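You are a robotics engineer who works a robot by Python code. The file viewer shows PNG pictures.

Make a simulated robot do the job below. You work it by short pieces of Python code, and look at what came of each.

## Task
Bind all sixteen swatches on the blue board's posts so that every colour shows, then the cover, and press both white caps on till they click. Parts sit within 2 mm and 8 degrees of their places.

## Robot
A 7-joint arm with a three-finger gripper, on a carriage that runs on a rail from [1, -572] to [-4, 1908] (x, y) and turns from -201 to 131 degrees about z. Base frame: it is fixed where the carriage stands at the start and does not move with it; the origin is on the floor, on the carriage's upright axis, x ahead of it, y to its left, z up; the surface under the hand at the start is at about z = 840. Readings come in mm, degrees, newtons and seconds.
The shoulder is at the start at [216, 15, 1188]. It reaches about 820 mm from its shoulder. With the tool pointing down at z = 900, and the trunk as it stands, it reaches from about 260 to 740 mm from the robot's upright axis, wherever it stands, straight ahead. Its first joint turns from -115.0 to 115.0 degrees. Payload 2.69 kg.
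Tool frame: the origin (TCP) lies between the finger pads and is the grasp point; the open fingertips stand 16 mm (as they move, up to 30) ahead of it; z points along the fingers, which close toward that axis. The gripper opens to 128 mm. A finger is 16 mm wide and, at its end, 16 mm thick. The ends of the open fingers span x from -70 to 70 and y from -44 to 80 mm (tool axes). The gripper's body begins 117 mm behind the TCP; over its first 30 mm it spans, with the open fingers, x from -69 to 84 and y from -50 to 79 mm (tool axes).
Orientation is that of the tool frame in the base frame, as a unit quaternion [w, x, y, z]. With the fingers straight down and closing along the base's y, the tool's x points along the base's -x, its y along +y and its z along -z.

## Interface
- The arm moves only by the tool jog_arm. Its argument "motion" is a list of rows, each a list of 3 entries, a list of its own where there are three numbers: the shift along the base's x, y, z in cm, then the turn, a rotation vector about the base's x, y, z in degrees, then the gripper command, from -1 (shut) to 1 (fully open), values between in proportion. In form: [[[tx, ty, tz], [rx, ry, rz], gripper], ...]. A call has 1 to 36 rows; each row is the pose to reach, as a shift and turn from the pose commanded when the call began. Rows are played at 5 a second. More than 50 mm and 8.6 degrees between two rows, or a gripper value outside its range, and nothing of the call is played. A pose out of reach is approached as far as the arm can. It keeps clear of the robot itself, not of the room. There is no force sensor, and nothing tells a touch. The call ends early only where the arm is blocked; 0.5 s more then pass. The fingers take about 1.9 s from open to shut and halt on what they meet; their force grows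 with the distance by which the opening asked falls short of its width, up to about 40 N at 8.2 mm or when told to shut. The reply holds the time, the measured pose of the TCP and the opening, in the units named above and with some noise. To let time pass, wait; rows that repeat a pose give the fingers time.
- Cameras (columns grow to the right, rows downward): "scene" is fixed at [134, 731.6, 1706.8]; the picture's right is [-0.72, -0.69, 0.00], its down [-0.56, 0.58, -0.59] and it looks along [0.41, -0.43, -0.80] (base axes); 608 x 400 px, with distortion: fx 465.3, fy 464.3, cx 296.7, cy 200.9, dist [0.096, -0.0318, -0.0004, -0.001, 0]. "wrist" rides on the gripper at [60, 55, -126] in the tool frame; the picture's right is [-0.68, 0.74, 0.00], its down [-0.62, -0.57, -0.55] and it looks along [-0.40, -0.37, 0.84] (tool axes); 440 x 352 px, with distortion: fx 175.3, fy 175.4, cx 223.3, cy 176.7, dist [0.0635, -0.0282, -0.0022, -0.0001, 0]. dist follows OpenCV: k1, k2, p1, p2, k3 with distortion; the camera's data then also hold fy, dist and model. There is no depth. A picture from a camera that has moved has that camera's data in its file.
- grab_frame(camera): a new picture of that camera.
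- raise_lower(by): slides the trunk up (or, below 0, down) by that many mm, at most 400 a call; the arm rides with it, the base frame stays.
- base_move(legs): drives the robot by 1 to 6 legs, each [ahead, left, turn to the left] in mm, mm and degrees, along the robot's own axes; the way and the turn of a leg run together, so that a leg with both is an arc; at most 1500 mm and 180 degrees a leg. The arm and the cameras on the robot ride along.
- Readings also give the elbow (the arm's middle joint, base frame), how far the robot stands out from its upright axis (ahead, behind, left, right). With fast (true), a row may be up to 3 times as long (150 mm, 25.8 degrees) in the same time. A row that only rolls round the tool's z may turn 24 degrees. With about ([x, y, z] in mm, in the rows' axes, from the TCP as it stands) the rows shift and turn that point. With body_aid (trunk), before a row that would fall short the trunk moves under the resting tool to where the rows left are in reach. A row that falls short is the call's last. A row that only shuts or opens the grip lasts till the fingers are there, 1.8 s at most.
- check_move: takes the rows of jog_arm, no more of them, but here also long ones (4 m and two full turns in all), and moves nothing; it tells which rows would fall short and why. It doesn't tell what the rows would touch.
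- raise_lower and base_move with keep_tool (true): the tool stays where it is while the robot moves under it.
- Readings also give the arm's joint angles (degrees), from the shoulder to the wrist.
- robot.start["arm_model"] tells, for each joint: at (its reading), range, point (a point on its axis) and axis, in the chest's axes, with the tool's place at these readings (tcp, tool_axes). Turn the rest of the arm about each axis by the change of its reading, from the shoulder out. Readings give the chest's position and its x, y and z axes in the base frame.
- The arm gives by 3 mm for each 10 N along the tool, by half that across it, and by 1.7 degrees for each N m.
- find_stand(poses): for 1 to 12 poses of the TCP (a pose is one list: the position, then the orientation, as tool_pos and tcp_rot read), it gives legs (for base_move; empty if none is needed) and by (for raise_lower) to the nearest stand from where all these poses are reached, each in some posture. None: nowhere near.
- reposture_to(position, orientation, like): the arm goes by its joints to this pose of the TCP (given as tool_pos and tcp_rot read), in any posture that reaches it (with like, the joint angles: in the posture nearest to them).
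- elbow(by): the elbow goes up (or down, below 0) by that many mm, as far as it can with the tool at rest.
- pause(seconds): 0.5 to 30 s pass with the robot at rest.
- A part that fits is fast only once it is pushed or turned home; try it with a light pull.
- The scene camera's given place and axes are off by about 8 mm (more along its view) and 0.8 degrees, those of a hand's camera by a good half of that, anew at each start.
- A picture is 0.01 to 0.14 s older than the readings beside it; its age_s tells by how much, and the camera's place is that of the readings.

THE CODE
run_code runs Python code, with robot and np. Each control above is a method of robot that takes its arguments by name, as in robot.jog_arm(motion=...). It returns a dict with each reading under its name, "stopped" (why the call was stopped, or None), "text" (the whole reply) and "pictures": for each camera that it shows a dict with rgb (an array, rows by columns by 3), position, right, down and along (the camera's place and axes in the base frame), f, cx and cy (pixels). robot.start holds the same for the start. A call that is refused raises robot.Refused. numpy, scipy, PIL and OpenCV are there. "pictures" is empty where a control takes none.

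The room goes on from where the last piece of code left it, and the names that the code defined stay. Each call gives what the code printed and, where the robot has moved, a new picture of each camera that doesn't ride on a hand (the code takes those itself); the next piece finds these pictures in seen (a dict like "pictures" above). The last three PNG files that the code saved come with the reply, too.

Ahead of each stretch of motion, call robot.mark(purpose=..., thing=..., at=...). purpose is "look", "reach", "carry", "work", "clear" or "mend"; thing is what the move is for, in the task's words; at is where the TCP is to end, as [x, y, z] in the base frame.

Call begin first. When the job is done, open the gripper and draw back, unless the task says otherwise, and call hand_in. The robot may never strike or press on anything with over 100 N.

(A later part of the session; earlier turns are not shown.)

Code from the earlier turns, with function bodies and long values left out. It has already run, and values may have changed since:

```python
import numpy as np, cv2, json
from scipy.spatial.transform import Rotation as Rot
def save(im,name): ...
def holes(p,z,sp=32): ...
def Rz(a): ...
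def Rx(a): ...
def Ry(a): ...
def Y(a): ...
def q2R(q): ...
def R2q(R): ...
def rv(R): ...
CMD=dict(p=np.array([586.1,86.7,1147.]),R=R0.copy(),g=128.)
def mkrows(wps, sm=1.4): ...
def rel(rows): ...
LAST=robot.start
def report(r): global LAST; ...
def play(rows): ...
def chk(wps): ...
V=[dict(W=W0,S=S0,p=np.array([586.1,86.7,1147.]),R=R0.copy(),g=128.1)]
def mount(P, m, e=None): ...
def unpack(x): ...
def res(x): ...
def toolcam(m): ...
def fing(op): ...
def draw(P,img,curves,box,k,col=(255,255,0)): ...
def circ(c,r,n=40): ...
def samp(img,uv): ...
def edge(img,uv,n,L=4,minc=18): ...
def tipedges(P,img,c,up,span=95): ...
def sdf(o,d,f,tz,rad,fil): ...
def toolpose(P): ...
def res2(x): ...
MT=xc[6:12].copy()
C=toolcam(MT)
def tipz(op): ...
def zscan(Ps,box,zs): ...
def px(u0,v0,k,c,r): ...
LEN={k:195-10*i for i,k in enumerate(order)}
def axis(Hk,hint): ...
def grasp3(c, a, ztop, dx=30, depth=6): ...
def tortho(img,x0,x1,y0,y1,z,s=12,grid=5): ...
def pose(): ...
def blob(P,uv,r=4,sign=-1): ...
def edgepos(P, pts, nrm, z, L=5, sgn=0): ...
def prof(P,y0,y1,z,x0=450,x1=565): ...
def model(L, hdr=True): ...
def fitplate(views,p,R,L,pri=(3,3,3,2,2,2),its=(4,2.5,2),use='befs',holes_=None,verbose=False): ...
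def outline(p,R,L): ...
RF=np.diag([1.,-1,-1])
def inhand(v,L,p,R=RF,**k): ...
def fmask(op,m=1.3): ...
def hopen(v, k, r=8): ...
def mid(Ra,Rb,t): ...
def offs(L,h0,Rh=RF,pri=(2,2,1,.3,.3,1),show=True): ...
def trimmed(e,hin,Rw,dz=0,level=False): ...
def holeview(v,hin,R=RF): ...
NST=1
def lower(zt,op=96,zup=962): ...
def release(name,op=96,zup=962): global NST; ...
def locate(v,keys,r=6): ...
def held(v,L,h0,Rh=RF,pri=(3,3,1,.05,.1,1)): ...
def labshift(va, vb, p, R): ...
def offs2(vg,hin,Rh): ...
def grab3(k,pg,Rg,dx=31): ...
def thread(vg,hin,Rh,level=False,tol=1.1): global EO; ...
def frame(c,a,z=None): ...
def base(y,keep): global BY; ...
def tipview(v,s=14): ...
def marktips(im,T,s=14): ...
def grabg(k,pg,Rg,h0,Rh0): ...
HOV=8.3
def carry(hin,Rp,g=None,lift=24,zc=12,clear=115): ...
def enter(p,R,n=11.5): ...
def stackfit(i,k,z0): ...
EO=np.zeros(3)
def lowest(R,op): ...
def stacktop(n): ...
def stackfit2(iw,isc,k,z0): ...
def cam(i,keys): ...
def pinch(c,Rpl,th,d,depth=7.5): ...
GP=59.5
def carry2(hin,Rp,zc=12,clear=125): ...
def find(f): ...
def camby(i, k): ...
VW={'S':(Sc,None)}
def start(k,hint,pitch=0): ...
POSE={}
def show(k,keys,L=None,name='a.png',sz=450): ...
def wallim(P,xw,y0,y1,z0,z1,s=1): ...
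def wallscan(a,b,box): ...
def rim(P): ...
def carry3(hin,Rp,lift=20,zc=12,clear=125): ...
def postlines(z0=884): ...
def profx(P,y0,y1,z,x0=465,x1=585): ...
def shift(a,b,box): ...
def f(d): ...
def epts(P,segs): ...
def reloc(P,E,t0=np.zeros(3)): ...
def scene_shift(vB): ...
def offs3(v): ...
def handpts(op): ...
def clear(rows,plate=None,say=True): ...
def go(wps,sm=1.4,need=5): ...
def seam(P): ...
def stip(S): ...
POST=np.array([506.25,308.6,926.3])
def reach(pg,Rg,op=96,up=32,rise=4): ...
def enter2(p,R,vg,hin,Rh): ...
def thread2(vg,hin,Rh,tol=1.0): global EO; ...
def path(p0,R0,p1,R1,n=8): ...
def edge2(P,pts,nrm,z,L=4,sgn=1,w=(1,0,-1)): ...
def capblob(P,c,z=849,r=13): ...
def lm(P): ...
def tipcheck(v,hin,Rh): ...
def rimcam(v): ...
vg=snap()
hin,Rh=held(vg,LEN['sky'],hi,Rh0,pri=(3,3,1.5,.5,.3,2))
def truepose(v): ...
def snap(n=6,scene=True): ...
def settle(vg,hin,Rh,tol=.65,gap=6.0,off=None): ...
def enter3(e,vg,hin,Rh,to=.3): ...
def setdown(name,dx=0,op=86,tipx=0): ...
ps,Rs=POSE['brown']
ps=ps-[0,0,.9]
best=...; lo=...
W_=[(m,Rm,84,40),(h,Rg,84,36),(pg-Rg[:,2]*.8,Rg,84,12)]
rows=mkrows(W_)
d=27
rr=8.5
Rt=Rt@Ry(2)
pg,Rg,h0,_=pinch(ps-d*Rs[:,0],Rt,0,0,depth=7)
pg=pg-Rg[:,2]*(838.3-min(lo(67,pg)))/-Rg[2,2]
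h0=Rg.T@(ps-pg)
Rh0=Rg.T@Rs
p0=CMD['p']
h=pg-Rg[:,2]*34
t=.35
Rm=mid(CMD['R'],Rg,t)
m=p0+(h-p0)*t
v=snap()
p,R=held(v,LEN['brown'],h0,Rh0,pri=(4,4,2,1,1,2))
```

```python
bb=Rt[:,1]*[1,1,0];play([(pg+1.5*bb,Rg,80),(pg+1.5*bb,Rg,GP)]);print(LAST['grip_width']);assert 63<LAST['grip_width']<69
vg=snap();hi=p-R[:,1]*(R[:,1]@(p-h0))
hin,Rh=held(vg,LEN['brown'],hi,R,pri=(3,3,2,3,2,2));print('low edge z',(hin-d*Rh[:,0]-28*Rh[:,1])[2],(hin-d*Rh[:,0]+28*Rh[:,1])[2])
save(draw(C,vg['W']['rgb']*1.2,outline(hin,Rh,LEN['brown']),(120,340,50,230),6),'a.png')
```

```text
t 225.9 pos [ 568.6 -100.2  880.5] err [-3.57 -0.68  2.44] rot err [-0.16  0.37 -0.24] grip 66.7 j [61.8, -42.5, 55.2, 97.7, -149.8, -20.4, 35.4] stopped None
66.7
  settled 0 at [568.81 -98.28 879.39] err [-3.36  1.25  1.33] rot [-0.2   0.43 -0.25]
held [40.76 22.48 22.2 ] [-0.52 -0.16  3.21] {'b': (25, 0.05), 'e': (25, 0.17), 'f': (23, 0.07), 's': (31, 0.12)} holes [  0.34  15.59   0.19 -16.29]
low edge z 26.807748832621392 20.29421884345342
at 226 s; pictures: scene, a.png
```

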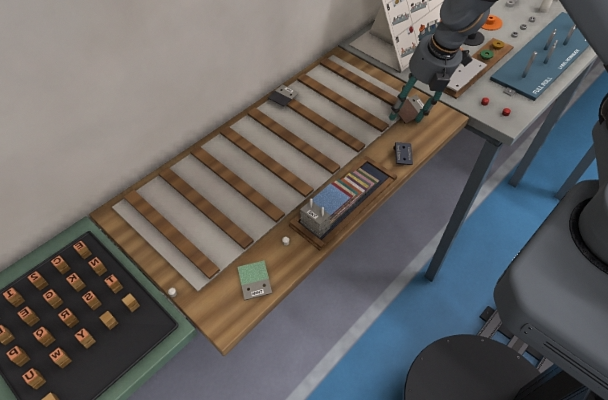

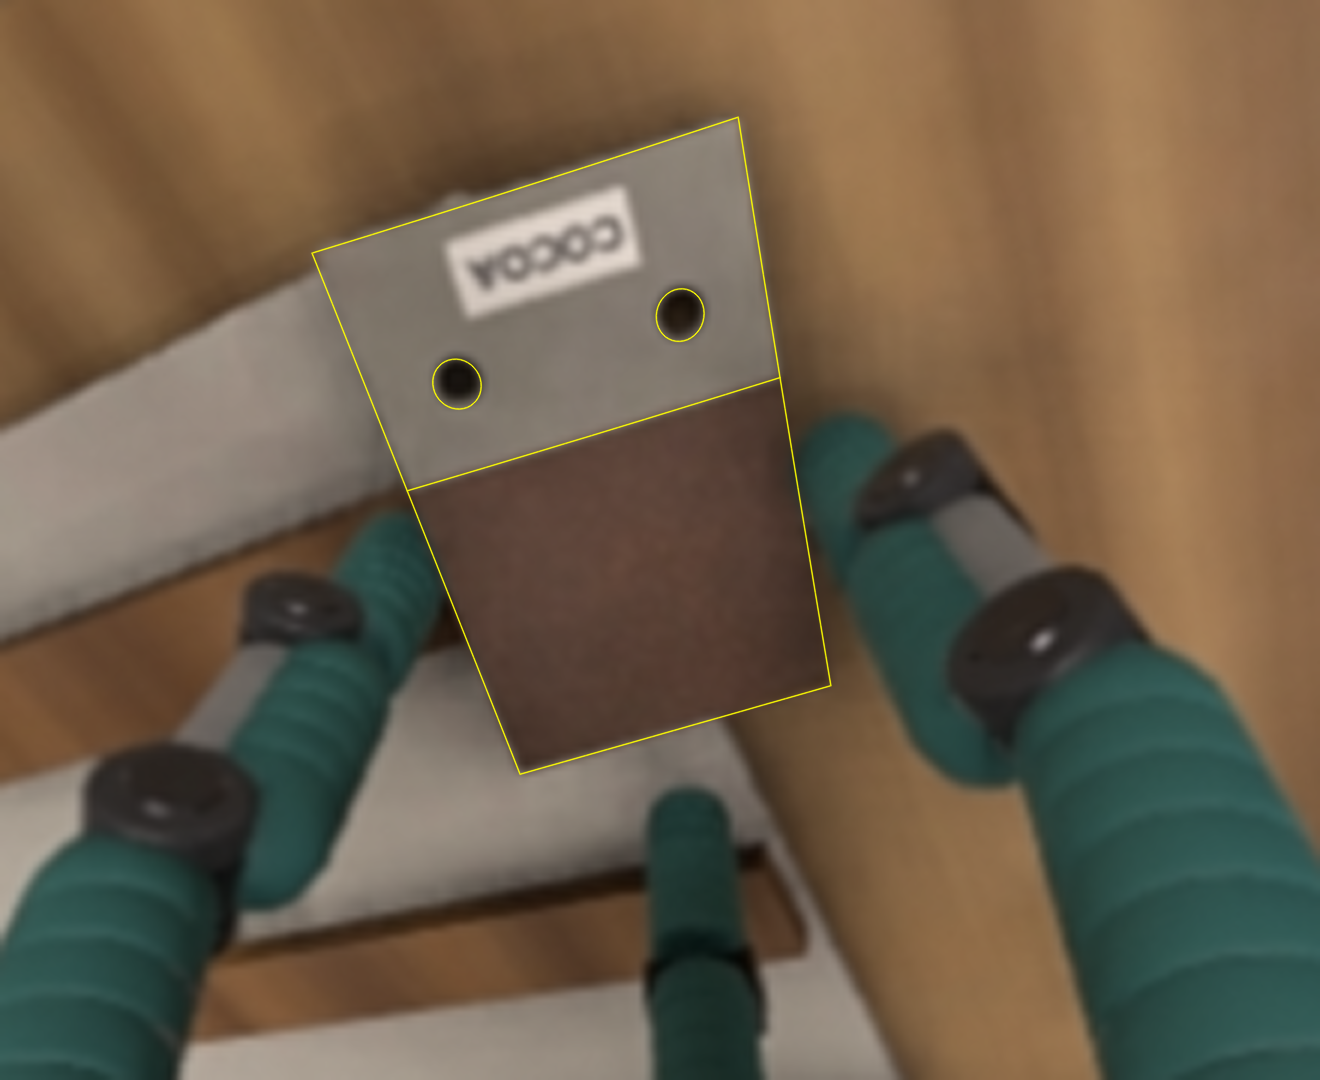

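```python
Rp=Rz(90)@Rh.T;tg=POST+[0,0,HOV]-Rp@hin+EO
robot.mark(purpose='carry',thing='cocoa swatch',at=[round(x) for x in tg])
p=CMD['p'].copy();go([(p+[-2.5,0,4],None,None,5),(p+[-6,3,20],None,None,9)])
v=snap();print(labshift(vg,v,hin,Rh));h2,R2=held(v,LEN['brown'],hin,Rh,pri=(3,3,2,3,2,2))
print('edge z',(h2-d*R2[:,0]-28*R2[:,1])[2],(h2-d*R2[:,0]+28*R2[:,1])[2], 'rel rot',rv((Rz(30)@RF).T@R2),rv((Rz(30)@RF).T@Rh))
save(draw(C,v['W']['rgb']*1.2,outline(h2,R2,LEN['brown']),(120,340,50,230),6),'a.png')
p0=CMD['p'];t=.55;m=p0+(tg-p0)*t;m[2]=tg[2]+16
W_=[(m,mid(CMD['R'],Rp,t),None,34),(tg+[0,0,12],Rp,None,32),(tg,Rp,None,7)]
rows=mkrows(W_);clear(rows,plate=True);chk([(r[0],r[1]) for r in rows])
```

```text
clearance {'post': 99.0, 'stack': 99.0, 'wall': 99.0, 'low': 838.5}
t 227.3 pos [564.  -96.2 898.4] err [-2.17  0.32  0.34] rot err [ 0.1   0.16 -0.12] grip 66.7 j [61.9, -42.8, 51.5, 100.4, -149.6, -21.3, 35.8] stopped None
  settled 0 at [567.01 -95.6  897.95] err [ 0.84  0.92 -0.11] rot [-0.03  0.21 -0.11]
[-0.01  0.02]
held [40.69 22.56 22.32] [ 0.18 -0.1  -0.1 ] {'b': (25, 0.06), 'e': (20, 0.17), 'f': (23, 0.08), 's': (35, 0.15)} holes [  0.3   15.69   0.14 -16.13]
edge z 27.059493636088362 20.37099098782867 rel rot [ 6.92 -2.83  2.15] [ 6.74 -2.74  2.26]
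clearance {'post': 21.5, 'stack': 25.3, 'wall': 99.0, 'low': 858.8}
would fall short: row 13, 14, 15, 16, 17, 18, 19, 20, 21, 22, 23, 24 (row 13: joint 5 at its end (1 is at the shoulder); short by 15.0 mm and 7.0 degrees; another posture of the arm reaches the last pose; with body_aid the robot looks for a place from which the rows are in reach)
at 227 s; pictures: scene, a.png
```

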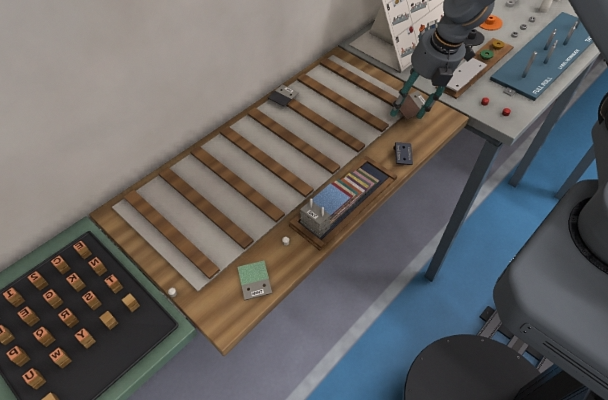

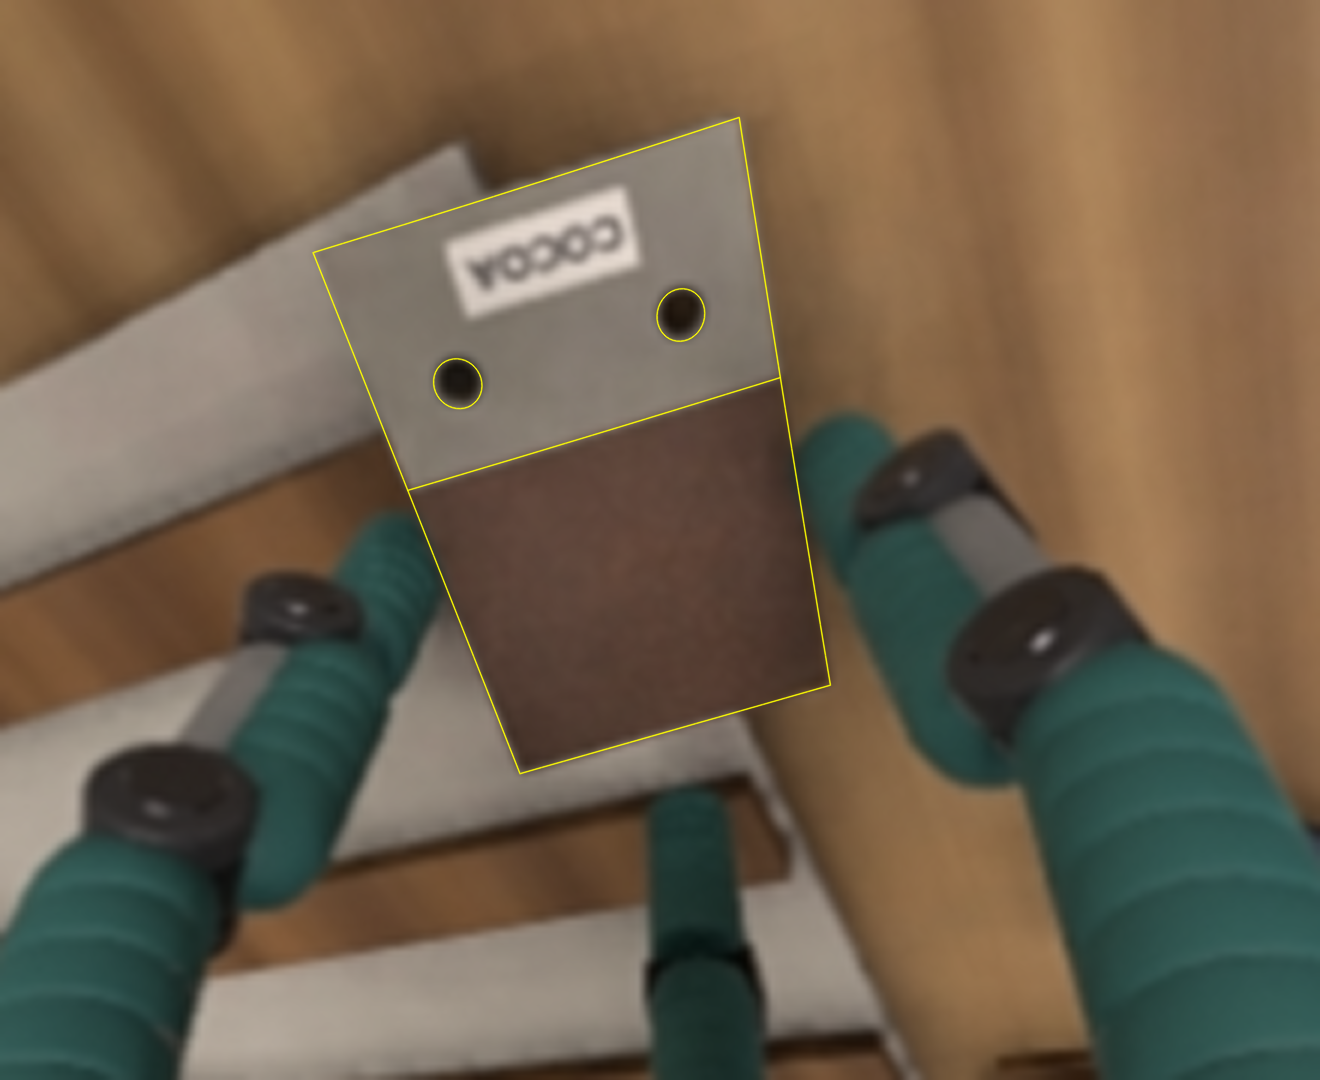

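```python
hin=(hin+h2)/2;Rh=mid(Rh,R2,.5);hin=hin+Rh[:,:2]@[.2,-.2];Rp=Rz(90)@Rh.T;tg=POST+[0,0,HOV]-Rp@hin+EO
def ok(rows): 
    r=robot.check_move(motion=rel([(r[0],r[1],CMD['g']) for r in rows[:36]]));return r['text'][:70]
for t in (.55,):
  for tx in (0,-6,-12,-18,6,12):
    for ty in (0,-8,8):
        m=p0+(tg-p0)*t;m[2]=tg[2]+16
        Rm=Rot.from_rotvec(np.radians([tx,ty,0])).as_matrix()@mid(CMD['R'],Rp,t)
        rows=mkrows([(m,Rm,None,34),(tg+[0,0,12],Rp,None,32),(tg,Rp,None,7)]);print(t,tx,ty,len(rows),ok(rows))
print(CMD['R'][:,2],Rp[:,2],LAST['elbow'])
```

```text
0.55 0 0 24 would fall short: row 13, 15, 16, 17, 18, 19, 20, 21, 22, 23, 24 (row 
0.55 0 -8 24 every row is in reach
0.55 0 8 24 would fall short: row 15, 16, 17, 18, 19, 20, 21, 22, 23, 24 (row 15: 
0.55 -6 0 24 every row is in reach
0.55 -6 -8 24 every row is in reach
0.55 -6 8 24 would fall short: row 7, 8, 9, 10, 11, 12, 13, 14, 15, 16, 17, 18, 19,
0.55 -12 0 24 every row is in reach
0.55 -12 -8 24 every row is in reach
0.55 -12 8 24 every row is in reach
0.55 -18 0 24 every row is in reach
0.55 -18 -8 25 every row is in reach
0.55 -18 8 25 every row is in reach
0.55 6 0 24 would fall short: row 16, 17, 18, 19, 20, 21, 22, 23, 24 (row 16: join
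0.55 6 -8 24 every row is in reach
0.55 6 8 24 would fall short: row 16, 17, 18, 19, 20, 21, 22, 23, 24 (row 16: join
0.55 12 0 24 would fall short: row 17, 18, 19, 20, 21, 22, 23, 24 (row 17: joint 7 
0.55 12 -8 24 every row is in reach
0.55 12 8 24 would fall short: row 17, 18, 19, 20, 21, 22, 23, 24 (row 17: joint 7 
[ 0.23  0.07 -0.97] [ 0.12 -0.05 -0.99] [368.0, -71.2, 1358.3]
at 227 s; pictures: scene
```

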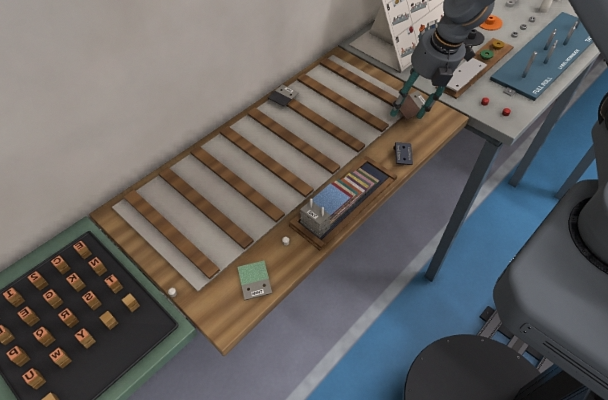

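```python
t=.55;m=p0+(tg-p0)*t;m[2]=tg[2]+20
Rm=Rot.from_rotvec(np.radians([-7,-8,0])).as_matrix()@mid(CMD['R'],Rp,t)
W_=[(m,Rm,None,34),(tg+[0,0,12],Rp,None,32),(tg,Rp,None,7)]
r=ok(mkrows(W_));print(r);assert r.startswith('every')
go(W_)
e,Rw=offs2(vg,hin,Rh)
save(tipcheck(V[-1],hin,Rh),'b.png')
h2,R2=held(V[-1],LEN['brown'],hin,Rh,pri=(3,3,2,2,2,2))
save(draw(C,V[-1]['W']['rgb']*1.2,outline(h2,R2,LEN['brown']),(120,340,0,230),5),'a.png')
```

```text
every row is in reach
clearance {'post': 21.8, 'stack': 25.3, 'wall': 99.0, 'low': 858.8}
t 232.7 pos [503.9 265.2 959.5] err [1.57 2.49 0.57] rot err [ 0.33  0.03 -0.06] grip 66.7 j [10.5, -41.5, 30.3, 126.4, -23.0, 22.8, 104.3] stopped None
  settled 0 at [503.76 261.79 958.35] err [ 1.44 -0.92 -0.58] rot [ 0.42 -0.06 -0.2 ]
   marks x [0.26 0.73 0.61  nan] y [-1.23   nan]
label shift [-0.11  0.01] offset [0.45 0.02 8.64] plate turn [ 0.42 -0.06 -0.2 ]
   marks x [0.26 0.73 0.61  nan] y [-1.23   nan]
held [40.32 22.6  23.06] [ 2.2  -1.02 -0.49] {'b': (25, 0.06), 'e': (25, 0.16), 'f': (24, 0.09), 's': (38, 0.11)} holes [  0.43  16.54   0.19 -15.93]
at 233 s; pictures: scene, b.png, a.png
```

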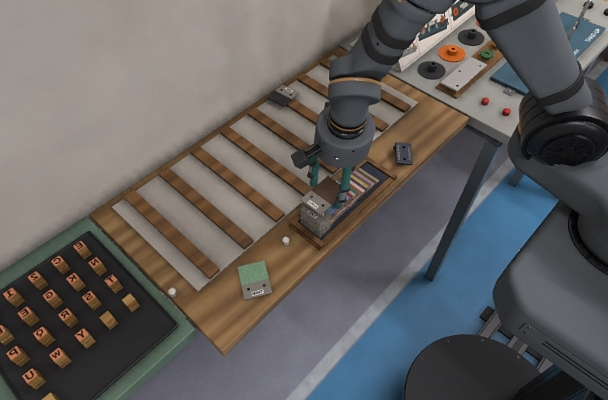

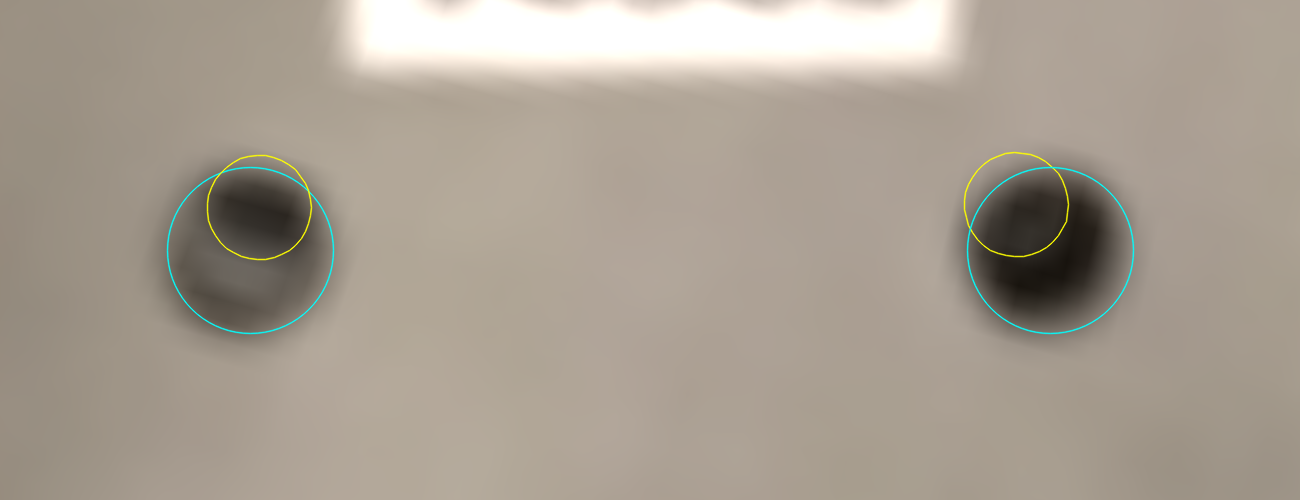

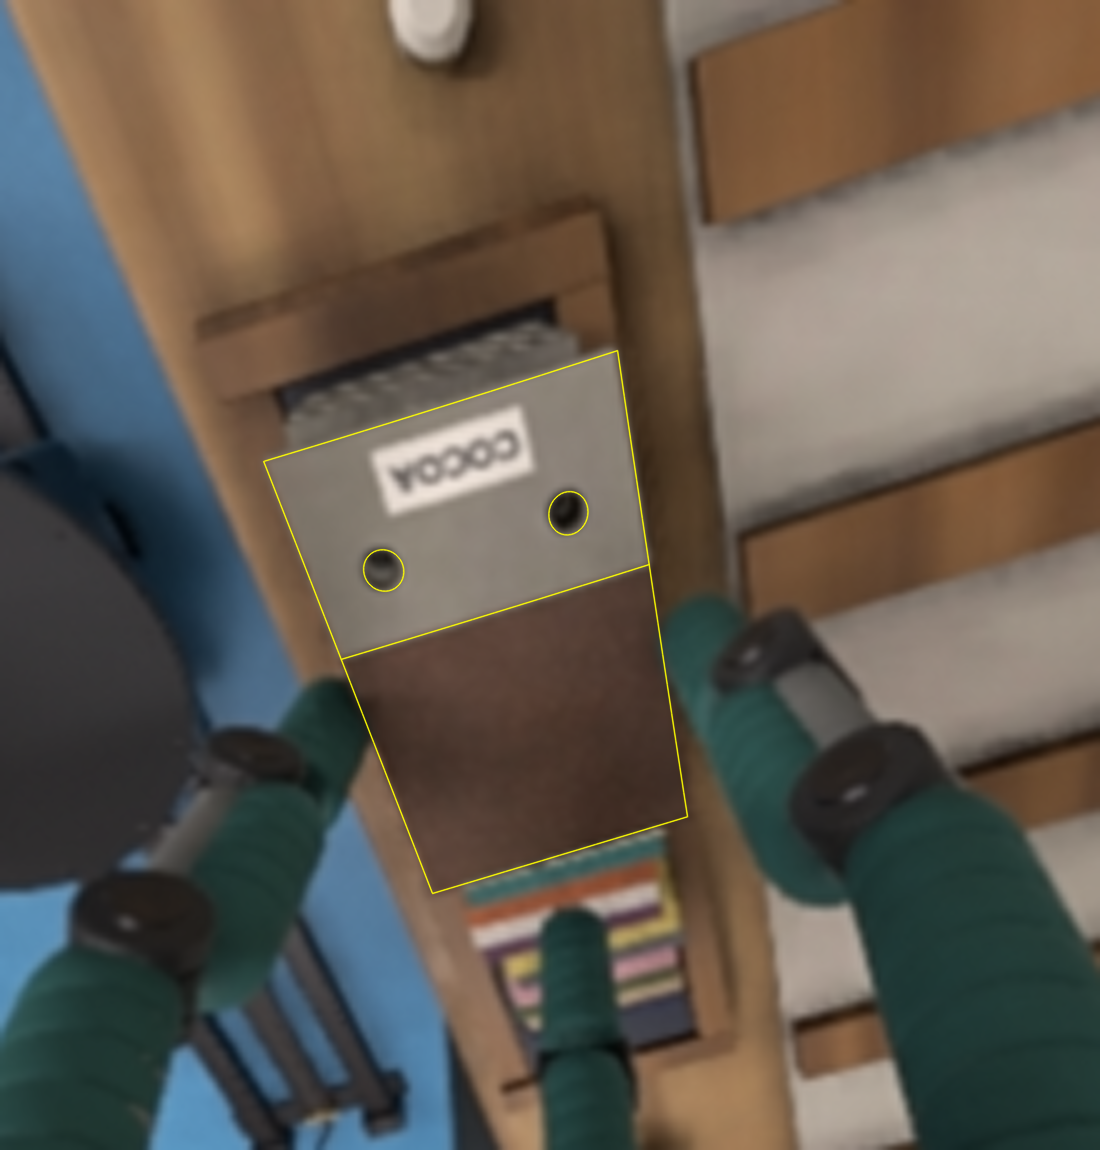

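```python
e,Rw=settle(vg,hin,Rh,gap=6.5)
enter3(e,vg,hin,Rh,to=0)
```

```text
settled 0 at [503.76 261.79 958.35] err [ 1.44 -0.92 -0.58] rot [ 0.42 -0.06 -0.2 ]
   marks x [0.2  0.73 0.58  nan] y [-1.22   nan]
label shift [-0.11  0.01] offset [0.47 0.   8.64] plate turn [ 0.42 -0.06 -0.2 ]
t 233.3 pos [502.2 263.3 956.2] err [ 0.34  0.74 -0.59] rot err [ 0.43 -0.04 -0.21] grip 66.7 j [10.6, -41.6, 30.6, 126.5, -23.3, 22.4, 104.8] stopped None
  settled 0 at [502.97 262.58 955.49] err [ 1.12  0.02 -1.3 ] rot [ 0.32 -0.16 -0.27]
   marks x [0.02 0.54 0.24  nan] y [0.03  nan]
label shift [-0.11  0.02] offset [ 0.01 -0.51  5.96] plate turn [ 0.32 -0.16 -0.27]
t 234.3 pos [501.7 263.2 951.2] err [-0.15  0.46  0.36] rot err [ 0.43 -0.04 -0.21] grip 66.7 j [10.6, -41.8, 31.5, 126.7, -24.0, 21.1, 106.4] stopped None
  settled 0 at [502.12 262.51 952.02] err [ 0.27 -0.23  1.18] rot [ 0.24 -0.04 -0.28]
label shift [-0.11  0.02] z lag 0.7743855382309448
   marks x [0.02 0.54 0.24  nan] y [0.03  nan]
   marks x [0.07 0.34 0.05  nan] y [-0.71   nan]
at 234 s; pictures: scene, b.png
```

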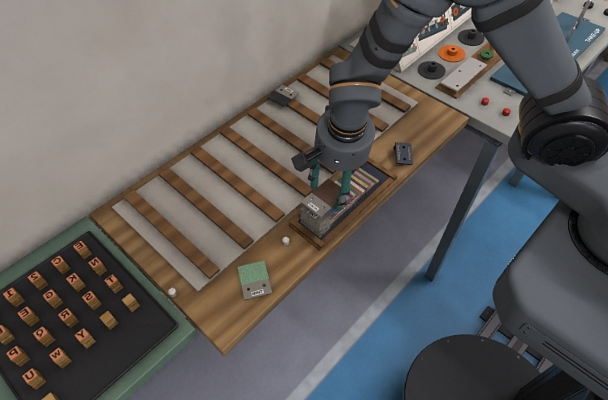

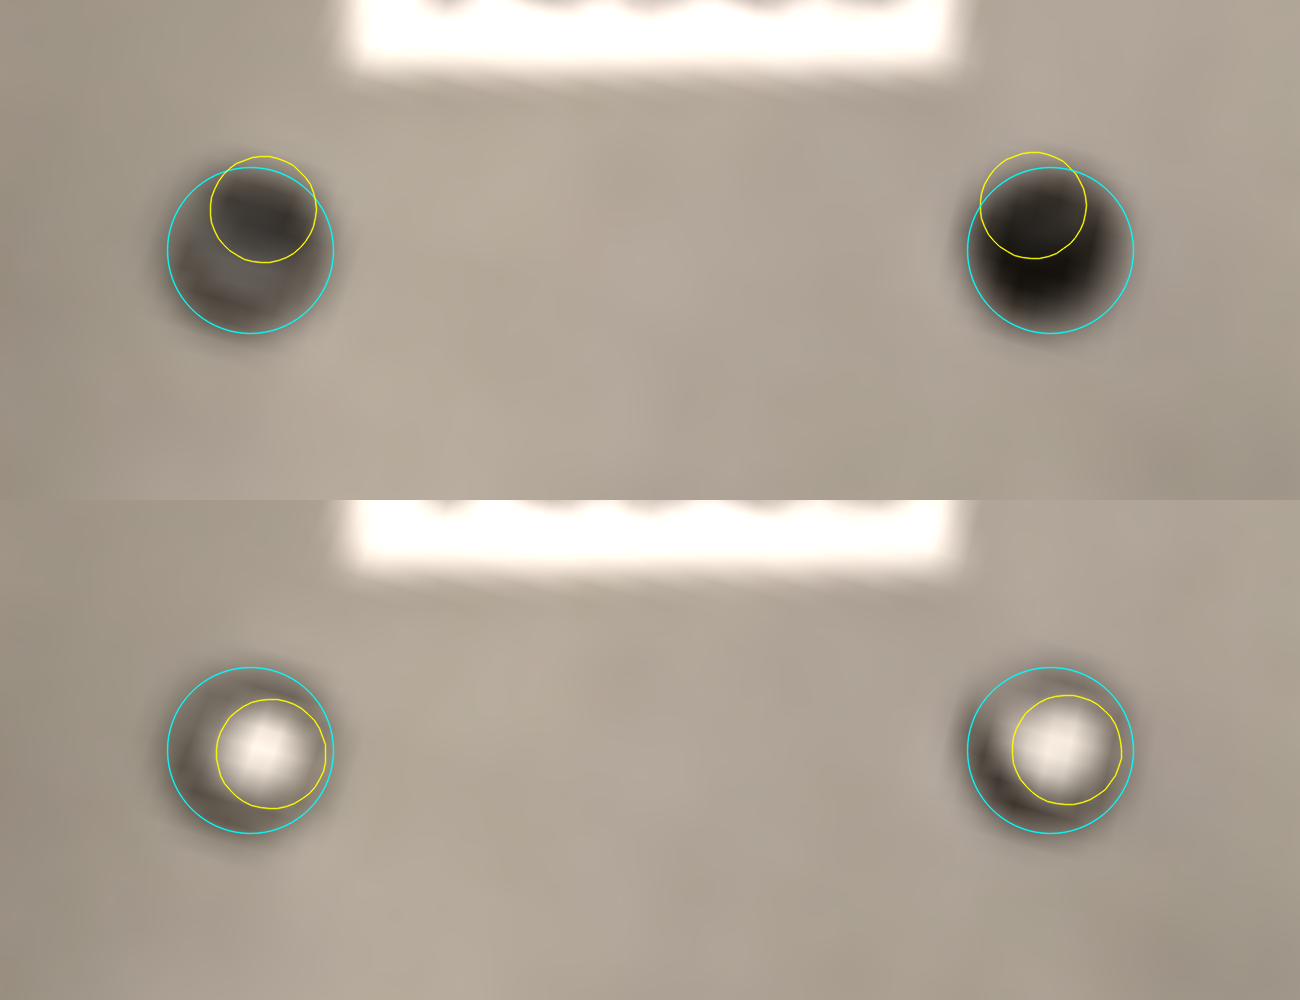

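```python
POST[0]=506.65
setdown('cocoa swatch',.4,tipx=1)
ps,Rs=POSE['mint'];print(ps,Rs)
pm_,Rm_,info=fitplate([VW['S'],VW['rd'],VW['rm']],ps,Rs,LEN['mint'],pri=(3,3,1,.1,.1,2));print(pm_,Rm_[:,0],info)
a=Rm_[:,0]*[1,1,0];a/=np.linalg.norm(a);c,Rpl=frame(pm_,a,842);d=15
pg,Rg,h0,Rh0=pinch(c,Rpl,5.5,d,depth=3);pg[2]=839.2-lowest(Rg,67);h0=Rg.T@(c-pg)
for op in (80,67): print(op,[(pg+Rg@np.r_[f,tipz(op)]).round(1) for f in fing(op)])
p0=CMD['p'];h=pg+[0,0,32];t=.6;Rm=mid(CMD['R'],Rg,t);m=p0+(h-p0)*t;m[2]=p0[2]
W_=[(m,Rm,80,40),(h,Rg,80,32),(pg,Rg,80,12)]
rows=mkrows(W_);clear(rows);print(ok(rows))
POSE['mint']=(pm_,Rm_);save(show('mint',['S','rd','rm']),'a.png')
```

```text
clearance {'post': 21.7, 'stack': 4.2, 'wall': 99.0, 'low': 902.5}
t 235.3 pos [500.8 263.7 937.9] err [-1.45  0.96  0.5 ] rot err [ 0.49  0.07 -0.15] grip 66.7 j [11.0, -42.3, 34.2, 126.8, -26.3, 18.2, 110.5] stopped None
  settled 0 at [502.27 263.25 936.54] err [ 0.01  0.51 -0.85] rot [ 0.36 -0.15 -0.19]
lag -0.17528518560970952 [-0.1  -0.01]
t 236.0 pos [500.9 263.7 937.9] err [-1.35  0.96  0.5 ] rot err [ 0.49  0.07 -0.15] grip 85.8 j [11.0, -42.3, 34.2, 126.8, -26.4, 18.1, 110.5] stopped None
clearance {'post': 24.1, 'stack': 10.1, 'wall': 99.0, 'low': 905.3}
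t 237.1 pos [502.  262.7 972.2] err [-0.25 -0.04 -0.8 ] rot err [ 0.49  0.07 -0.15] grip 85.8 j [10.2, -41.0, 27.4, 126.5, -21.7, 25.9, 101.0] stopped None
  settled 0 at [502.6  261.72 973.13] err [ 0.35 -1.02  0.13] rot [ 0.3  -0.14 -0.16]
[494.86 499.01 841.67] [[-0.85 -0.52 -0.01]
 [ 0.52 -0.85 -0.  ]
 [-0.01 -0.01  1.  ]]
[494.48 498.78 843.06] [-0.86  0.52  0.02] {'b': (50, 0.11), 'e': (57, 0.59), 'f': (55, 0.27), 's': (90, 0.17)}
80 [array([526.2, 528.2, 841.1]), array([483.2, 457. , 841.1]), array([566.1, 455.6, 848. ])]
67 [array([526.2, 521.6, 840. ]), array([489. , 460.1, 840. ]), array([560.7, 458.8, 845.9])]
clearance {'post': 21.2, 'stack': 37.7, 'wall': 99.0, 'low': 840.3}
every row is in reach
at 237 s; pictures: scene, r.png, a.png
```

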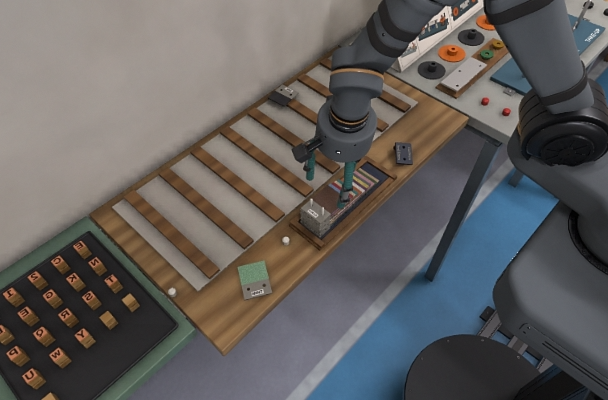

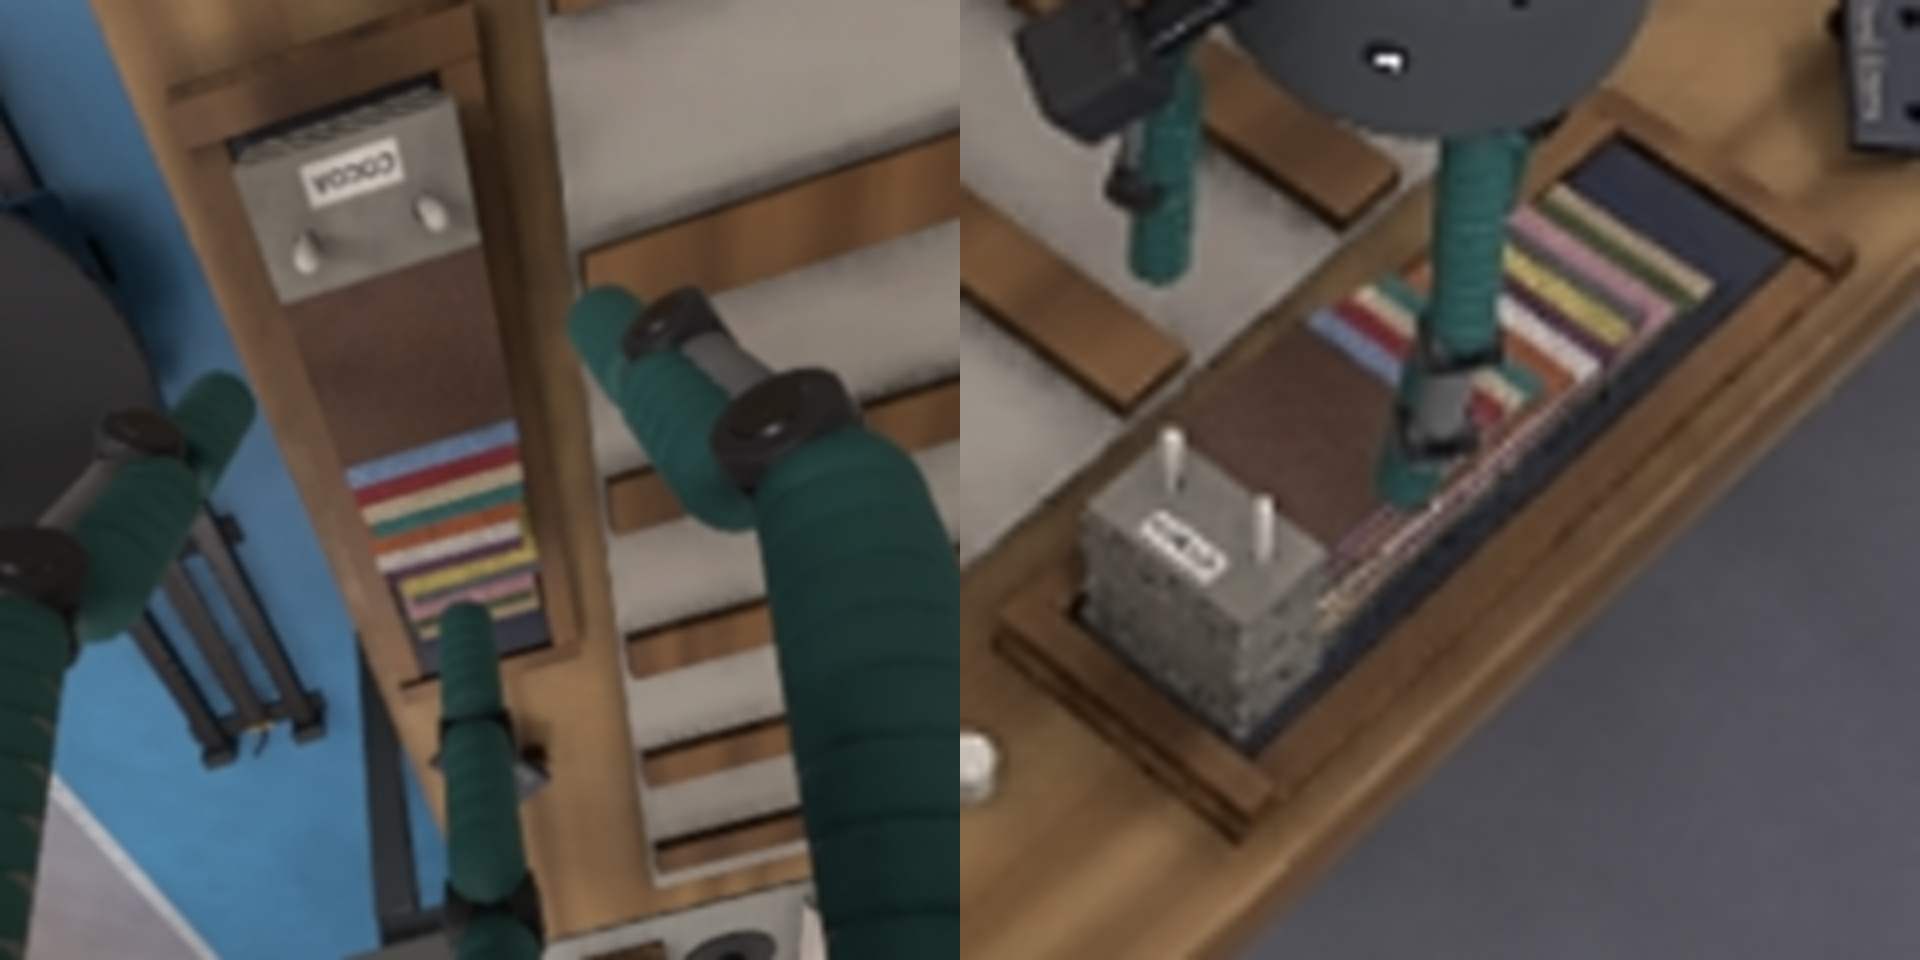

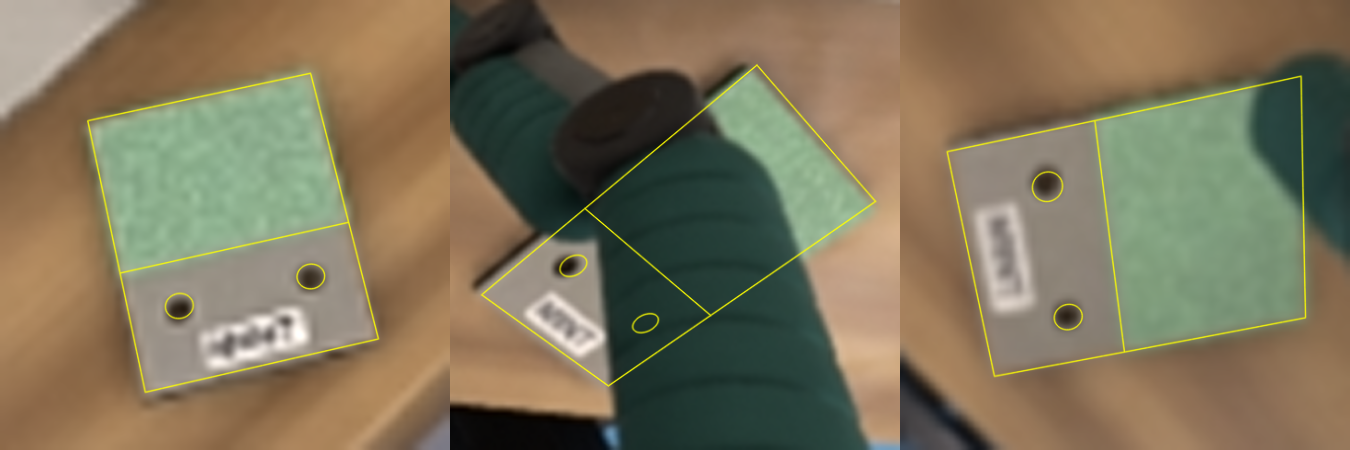

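```python
d=14;pg,Rg,h0,Rh0=pinch(c,Rpl,5.5,d,depth=3);pg[2]=839.2-lowest(Rg,67);h0=Rg.T@(c-pg)
h=pg+[-3,0,32];m=p0+(h-p0)*t;m[2]=p0[2]
robot.mark(purpose='reach',thing='mint swatch',at=[round(x) for x in pg])
go([(m,Rm,78,40),(h,Rg,78,32),(pg,Rg,78,12)])
v=snap()
p,R=held(v,LEN['mint'],h0,Rh0,pri=(4,4,2,.1,.15,2));off=Rh0.T@(p-h0);print('off',off)
save(draw(C,v['W']['rgb']*1.2,outline(p,R,LEN['mint']),(0,440,0,352),3),'a.png')
```

```text
clearance {'post': 20.9, 'stack': 37.8, 'wall': 99.0, 'low': 840.1}
t 239.9 pos [521.  483.  870.7] err [-1.07  0.88  0.03] rot err [-0.06  0.03 -0.26] grip 78.5 j [-12.0, -35.4, 59.6, 85.8, -19.8, 39.5, 46.9] stopped None
  settled 0 at [522.92 482.68 871.26] err [0.84 0.56 0.59] rot [ 0.07 -0.01 -0.12]
held [29.77 16.33 25.96] [-0.01  0.13 -0.2 ] {'b': (25, 0.14), 'f': (25, 0.06), 's': (44, 0.1)} holes [  0.07  16.34   0.2  -16.08]
off [-0.93  0.74 -0.43]
at 240 s; pictures: scene, a.png
```

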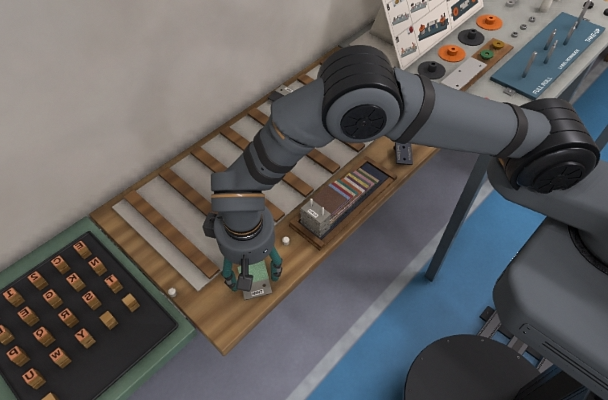

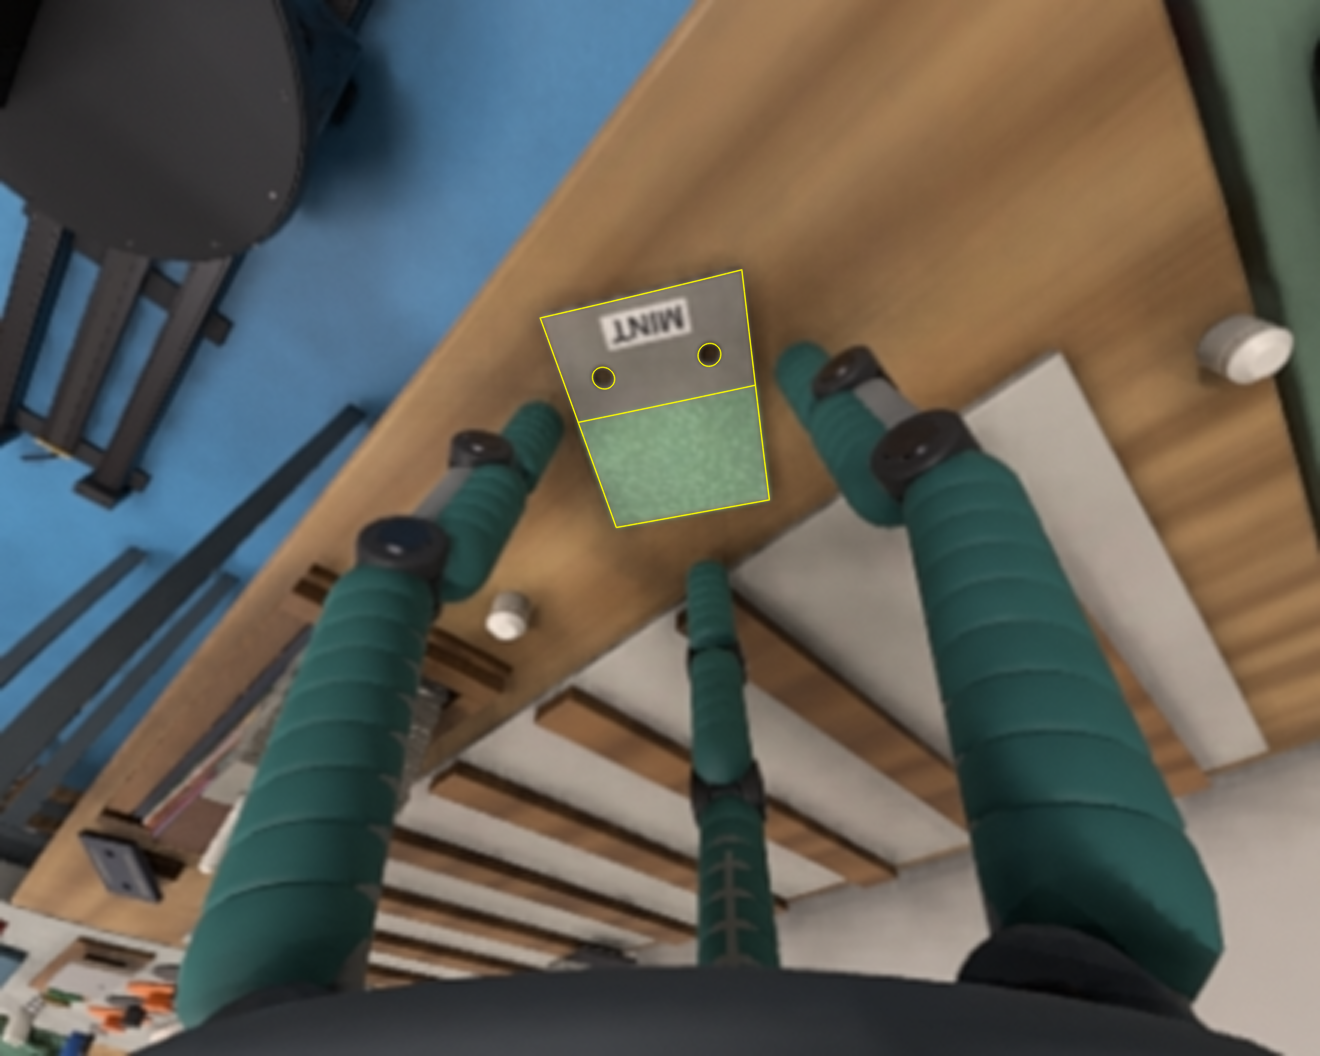

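```python
VW['mi']=(mount(v['W'],MT),fmask(v['g']));iMI=len(V)-1
play([(pg,Rg,GP)]);assert 65.3<LAST['grip_width']<68
vg=snap();hi=p-R[:,1]*(R[:,1]@(p-h0))
hin,Rh=held(vg,LEN['mint'],hi,R,pri=(3,3,1,.2,.3,2));print('plate axes',Rh0.T@(hin-h0),'z at pinch',(hin-d*Rh[:,0])[2])
save(draw(C,vg['W']['rgb']*1.2,outline(hin,Rh,LEN['mint']),(120,340,50,230),5),'a.png')
assert (hin-d*Rh[:,0])[2]<28.3
Rp=Rz(90)@Rh.T;tg=POST+[0,0,HOV]-Rp@hin+EO
robot.mark(purpose='carry',thing='mint swatch',at=[round(x) for x in tg])
p0=CMD['p'].copy();t=.35;m=p0+(tg-p0)*t;m[2]=tg[2]+14
go([(p0+[0,0,18],None,None,10),(m,mid(CMD['R'],Rp,t),None,30),(tg+[0,0,12],Rp,None,30),(tg,Rp,None,7)])
e,Rw=offs2(vg,hin,Rh)
save(tipcheck(V[-1],hin,Rh),'b.png')
h2,R2=held(V[-1],LEN['mint'],hin,Rh,pri=(3,3,1,.5,.5,2))
save(draw(C,V[-1]['W']['rgb']*1.2,outline(h2,R2,LEN['mint']),(120,340,0,230),5),'c.png')
```

```text
t 240.8 pos [522.4 483.3 872.2] err [0.33 1.18 1.53] rot err [-0.06  0.26 -0.26] grip 66.5 j [-12.0, -35.3, 59.6, 85.6, -19.7, 39.8, 46.6] stopped None
  settled 0 at [522.99 482.94 871.39] err [0.92 0.82 0.72] rot [ 0.09  0.12 -0.18]
held [28.42 16.33 26.91] [-0.08  0.19  0.22] {'b': (25, 0.12), 'f': (25, 0.08), 's': (34, 0.1)} holes [  0.06  16.45   0.28 -16.15]
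plate axes [-2.18  0.07 -1.26] z at pinch 28.175181154956423
clearance {'post': 13.6, 'stack': 29.1, 'wall': 99.0, 'low': 839.8}
t 243.9 pos [505.8 278.6 965.3] err [-0.33  0.57  0.94] rot err [ 0.06  0.22 -0.06] grip 66.5 j [4.2, -33.3, 33.2, 116.4, -17.8, 38.6, 86.5] stopped None
  settled 0 at [507.82 275.83 965.49] err [ 1.7  -2.21  1.13] rot [ 0.01 -0.11  0.05]
   marks x [0.23 1.03 0.73  nan] y [-1.93   nan]
label shift [-0.05 -0.04] offset [ 0.48 -0.66  8.82] plate turn [ 0.01 -0.11  0.05]
   marks x [0.23 1.03 0.73  nan] y [-1.93   nan]
held [30.46 17.07 21.46] [-0.03  5.14 -0.1 ] {'b': (24, 0.31), 'e': (23, 2.17), 'f': (24, 0.09), 's': (33, 0.15)} holes [ -0.93  15.52  -0.51 -16.45]
at 244 s; pictures: scene, a.png, b.png, c.png
```

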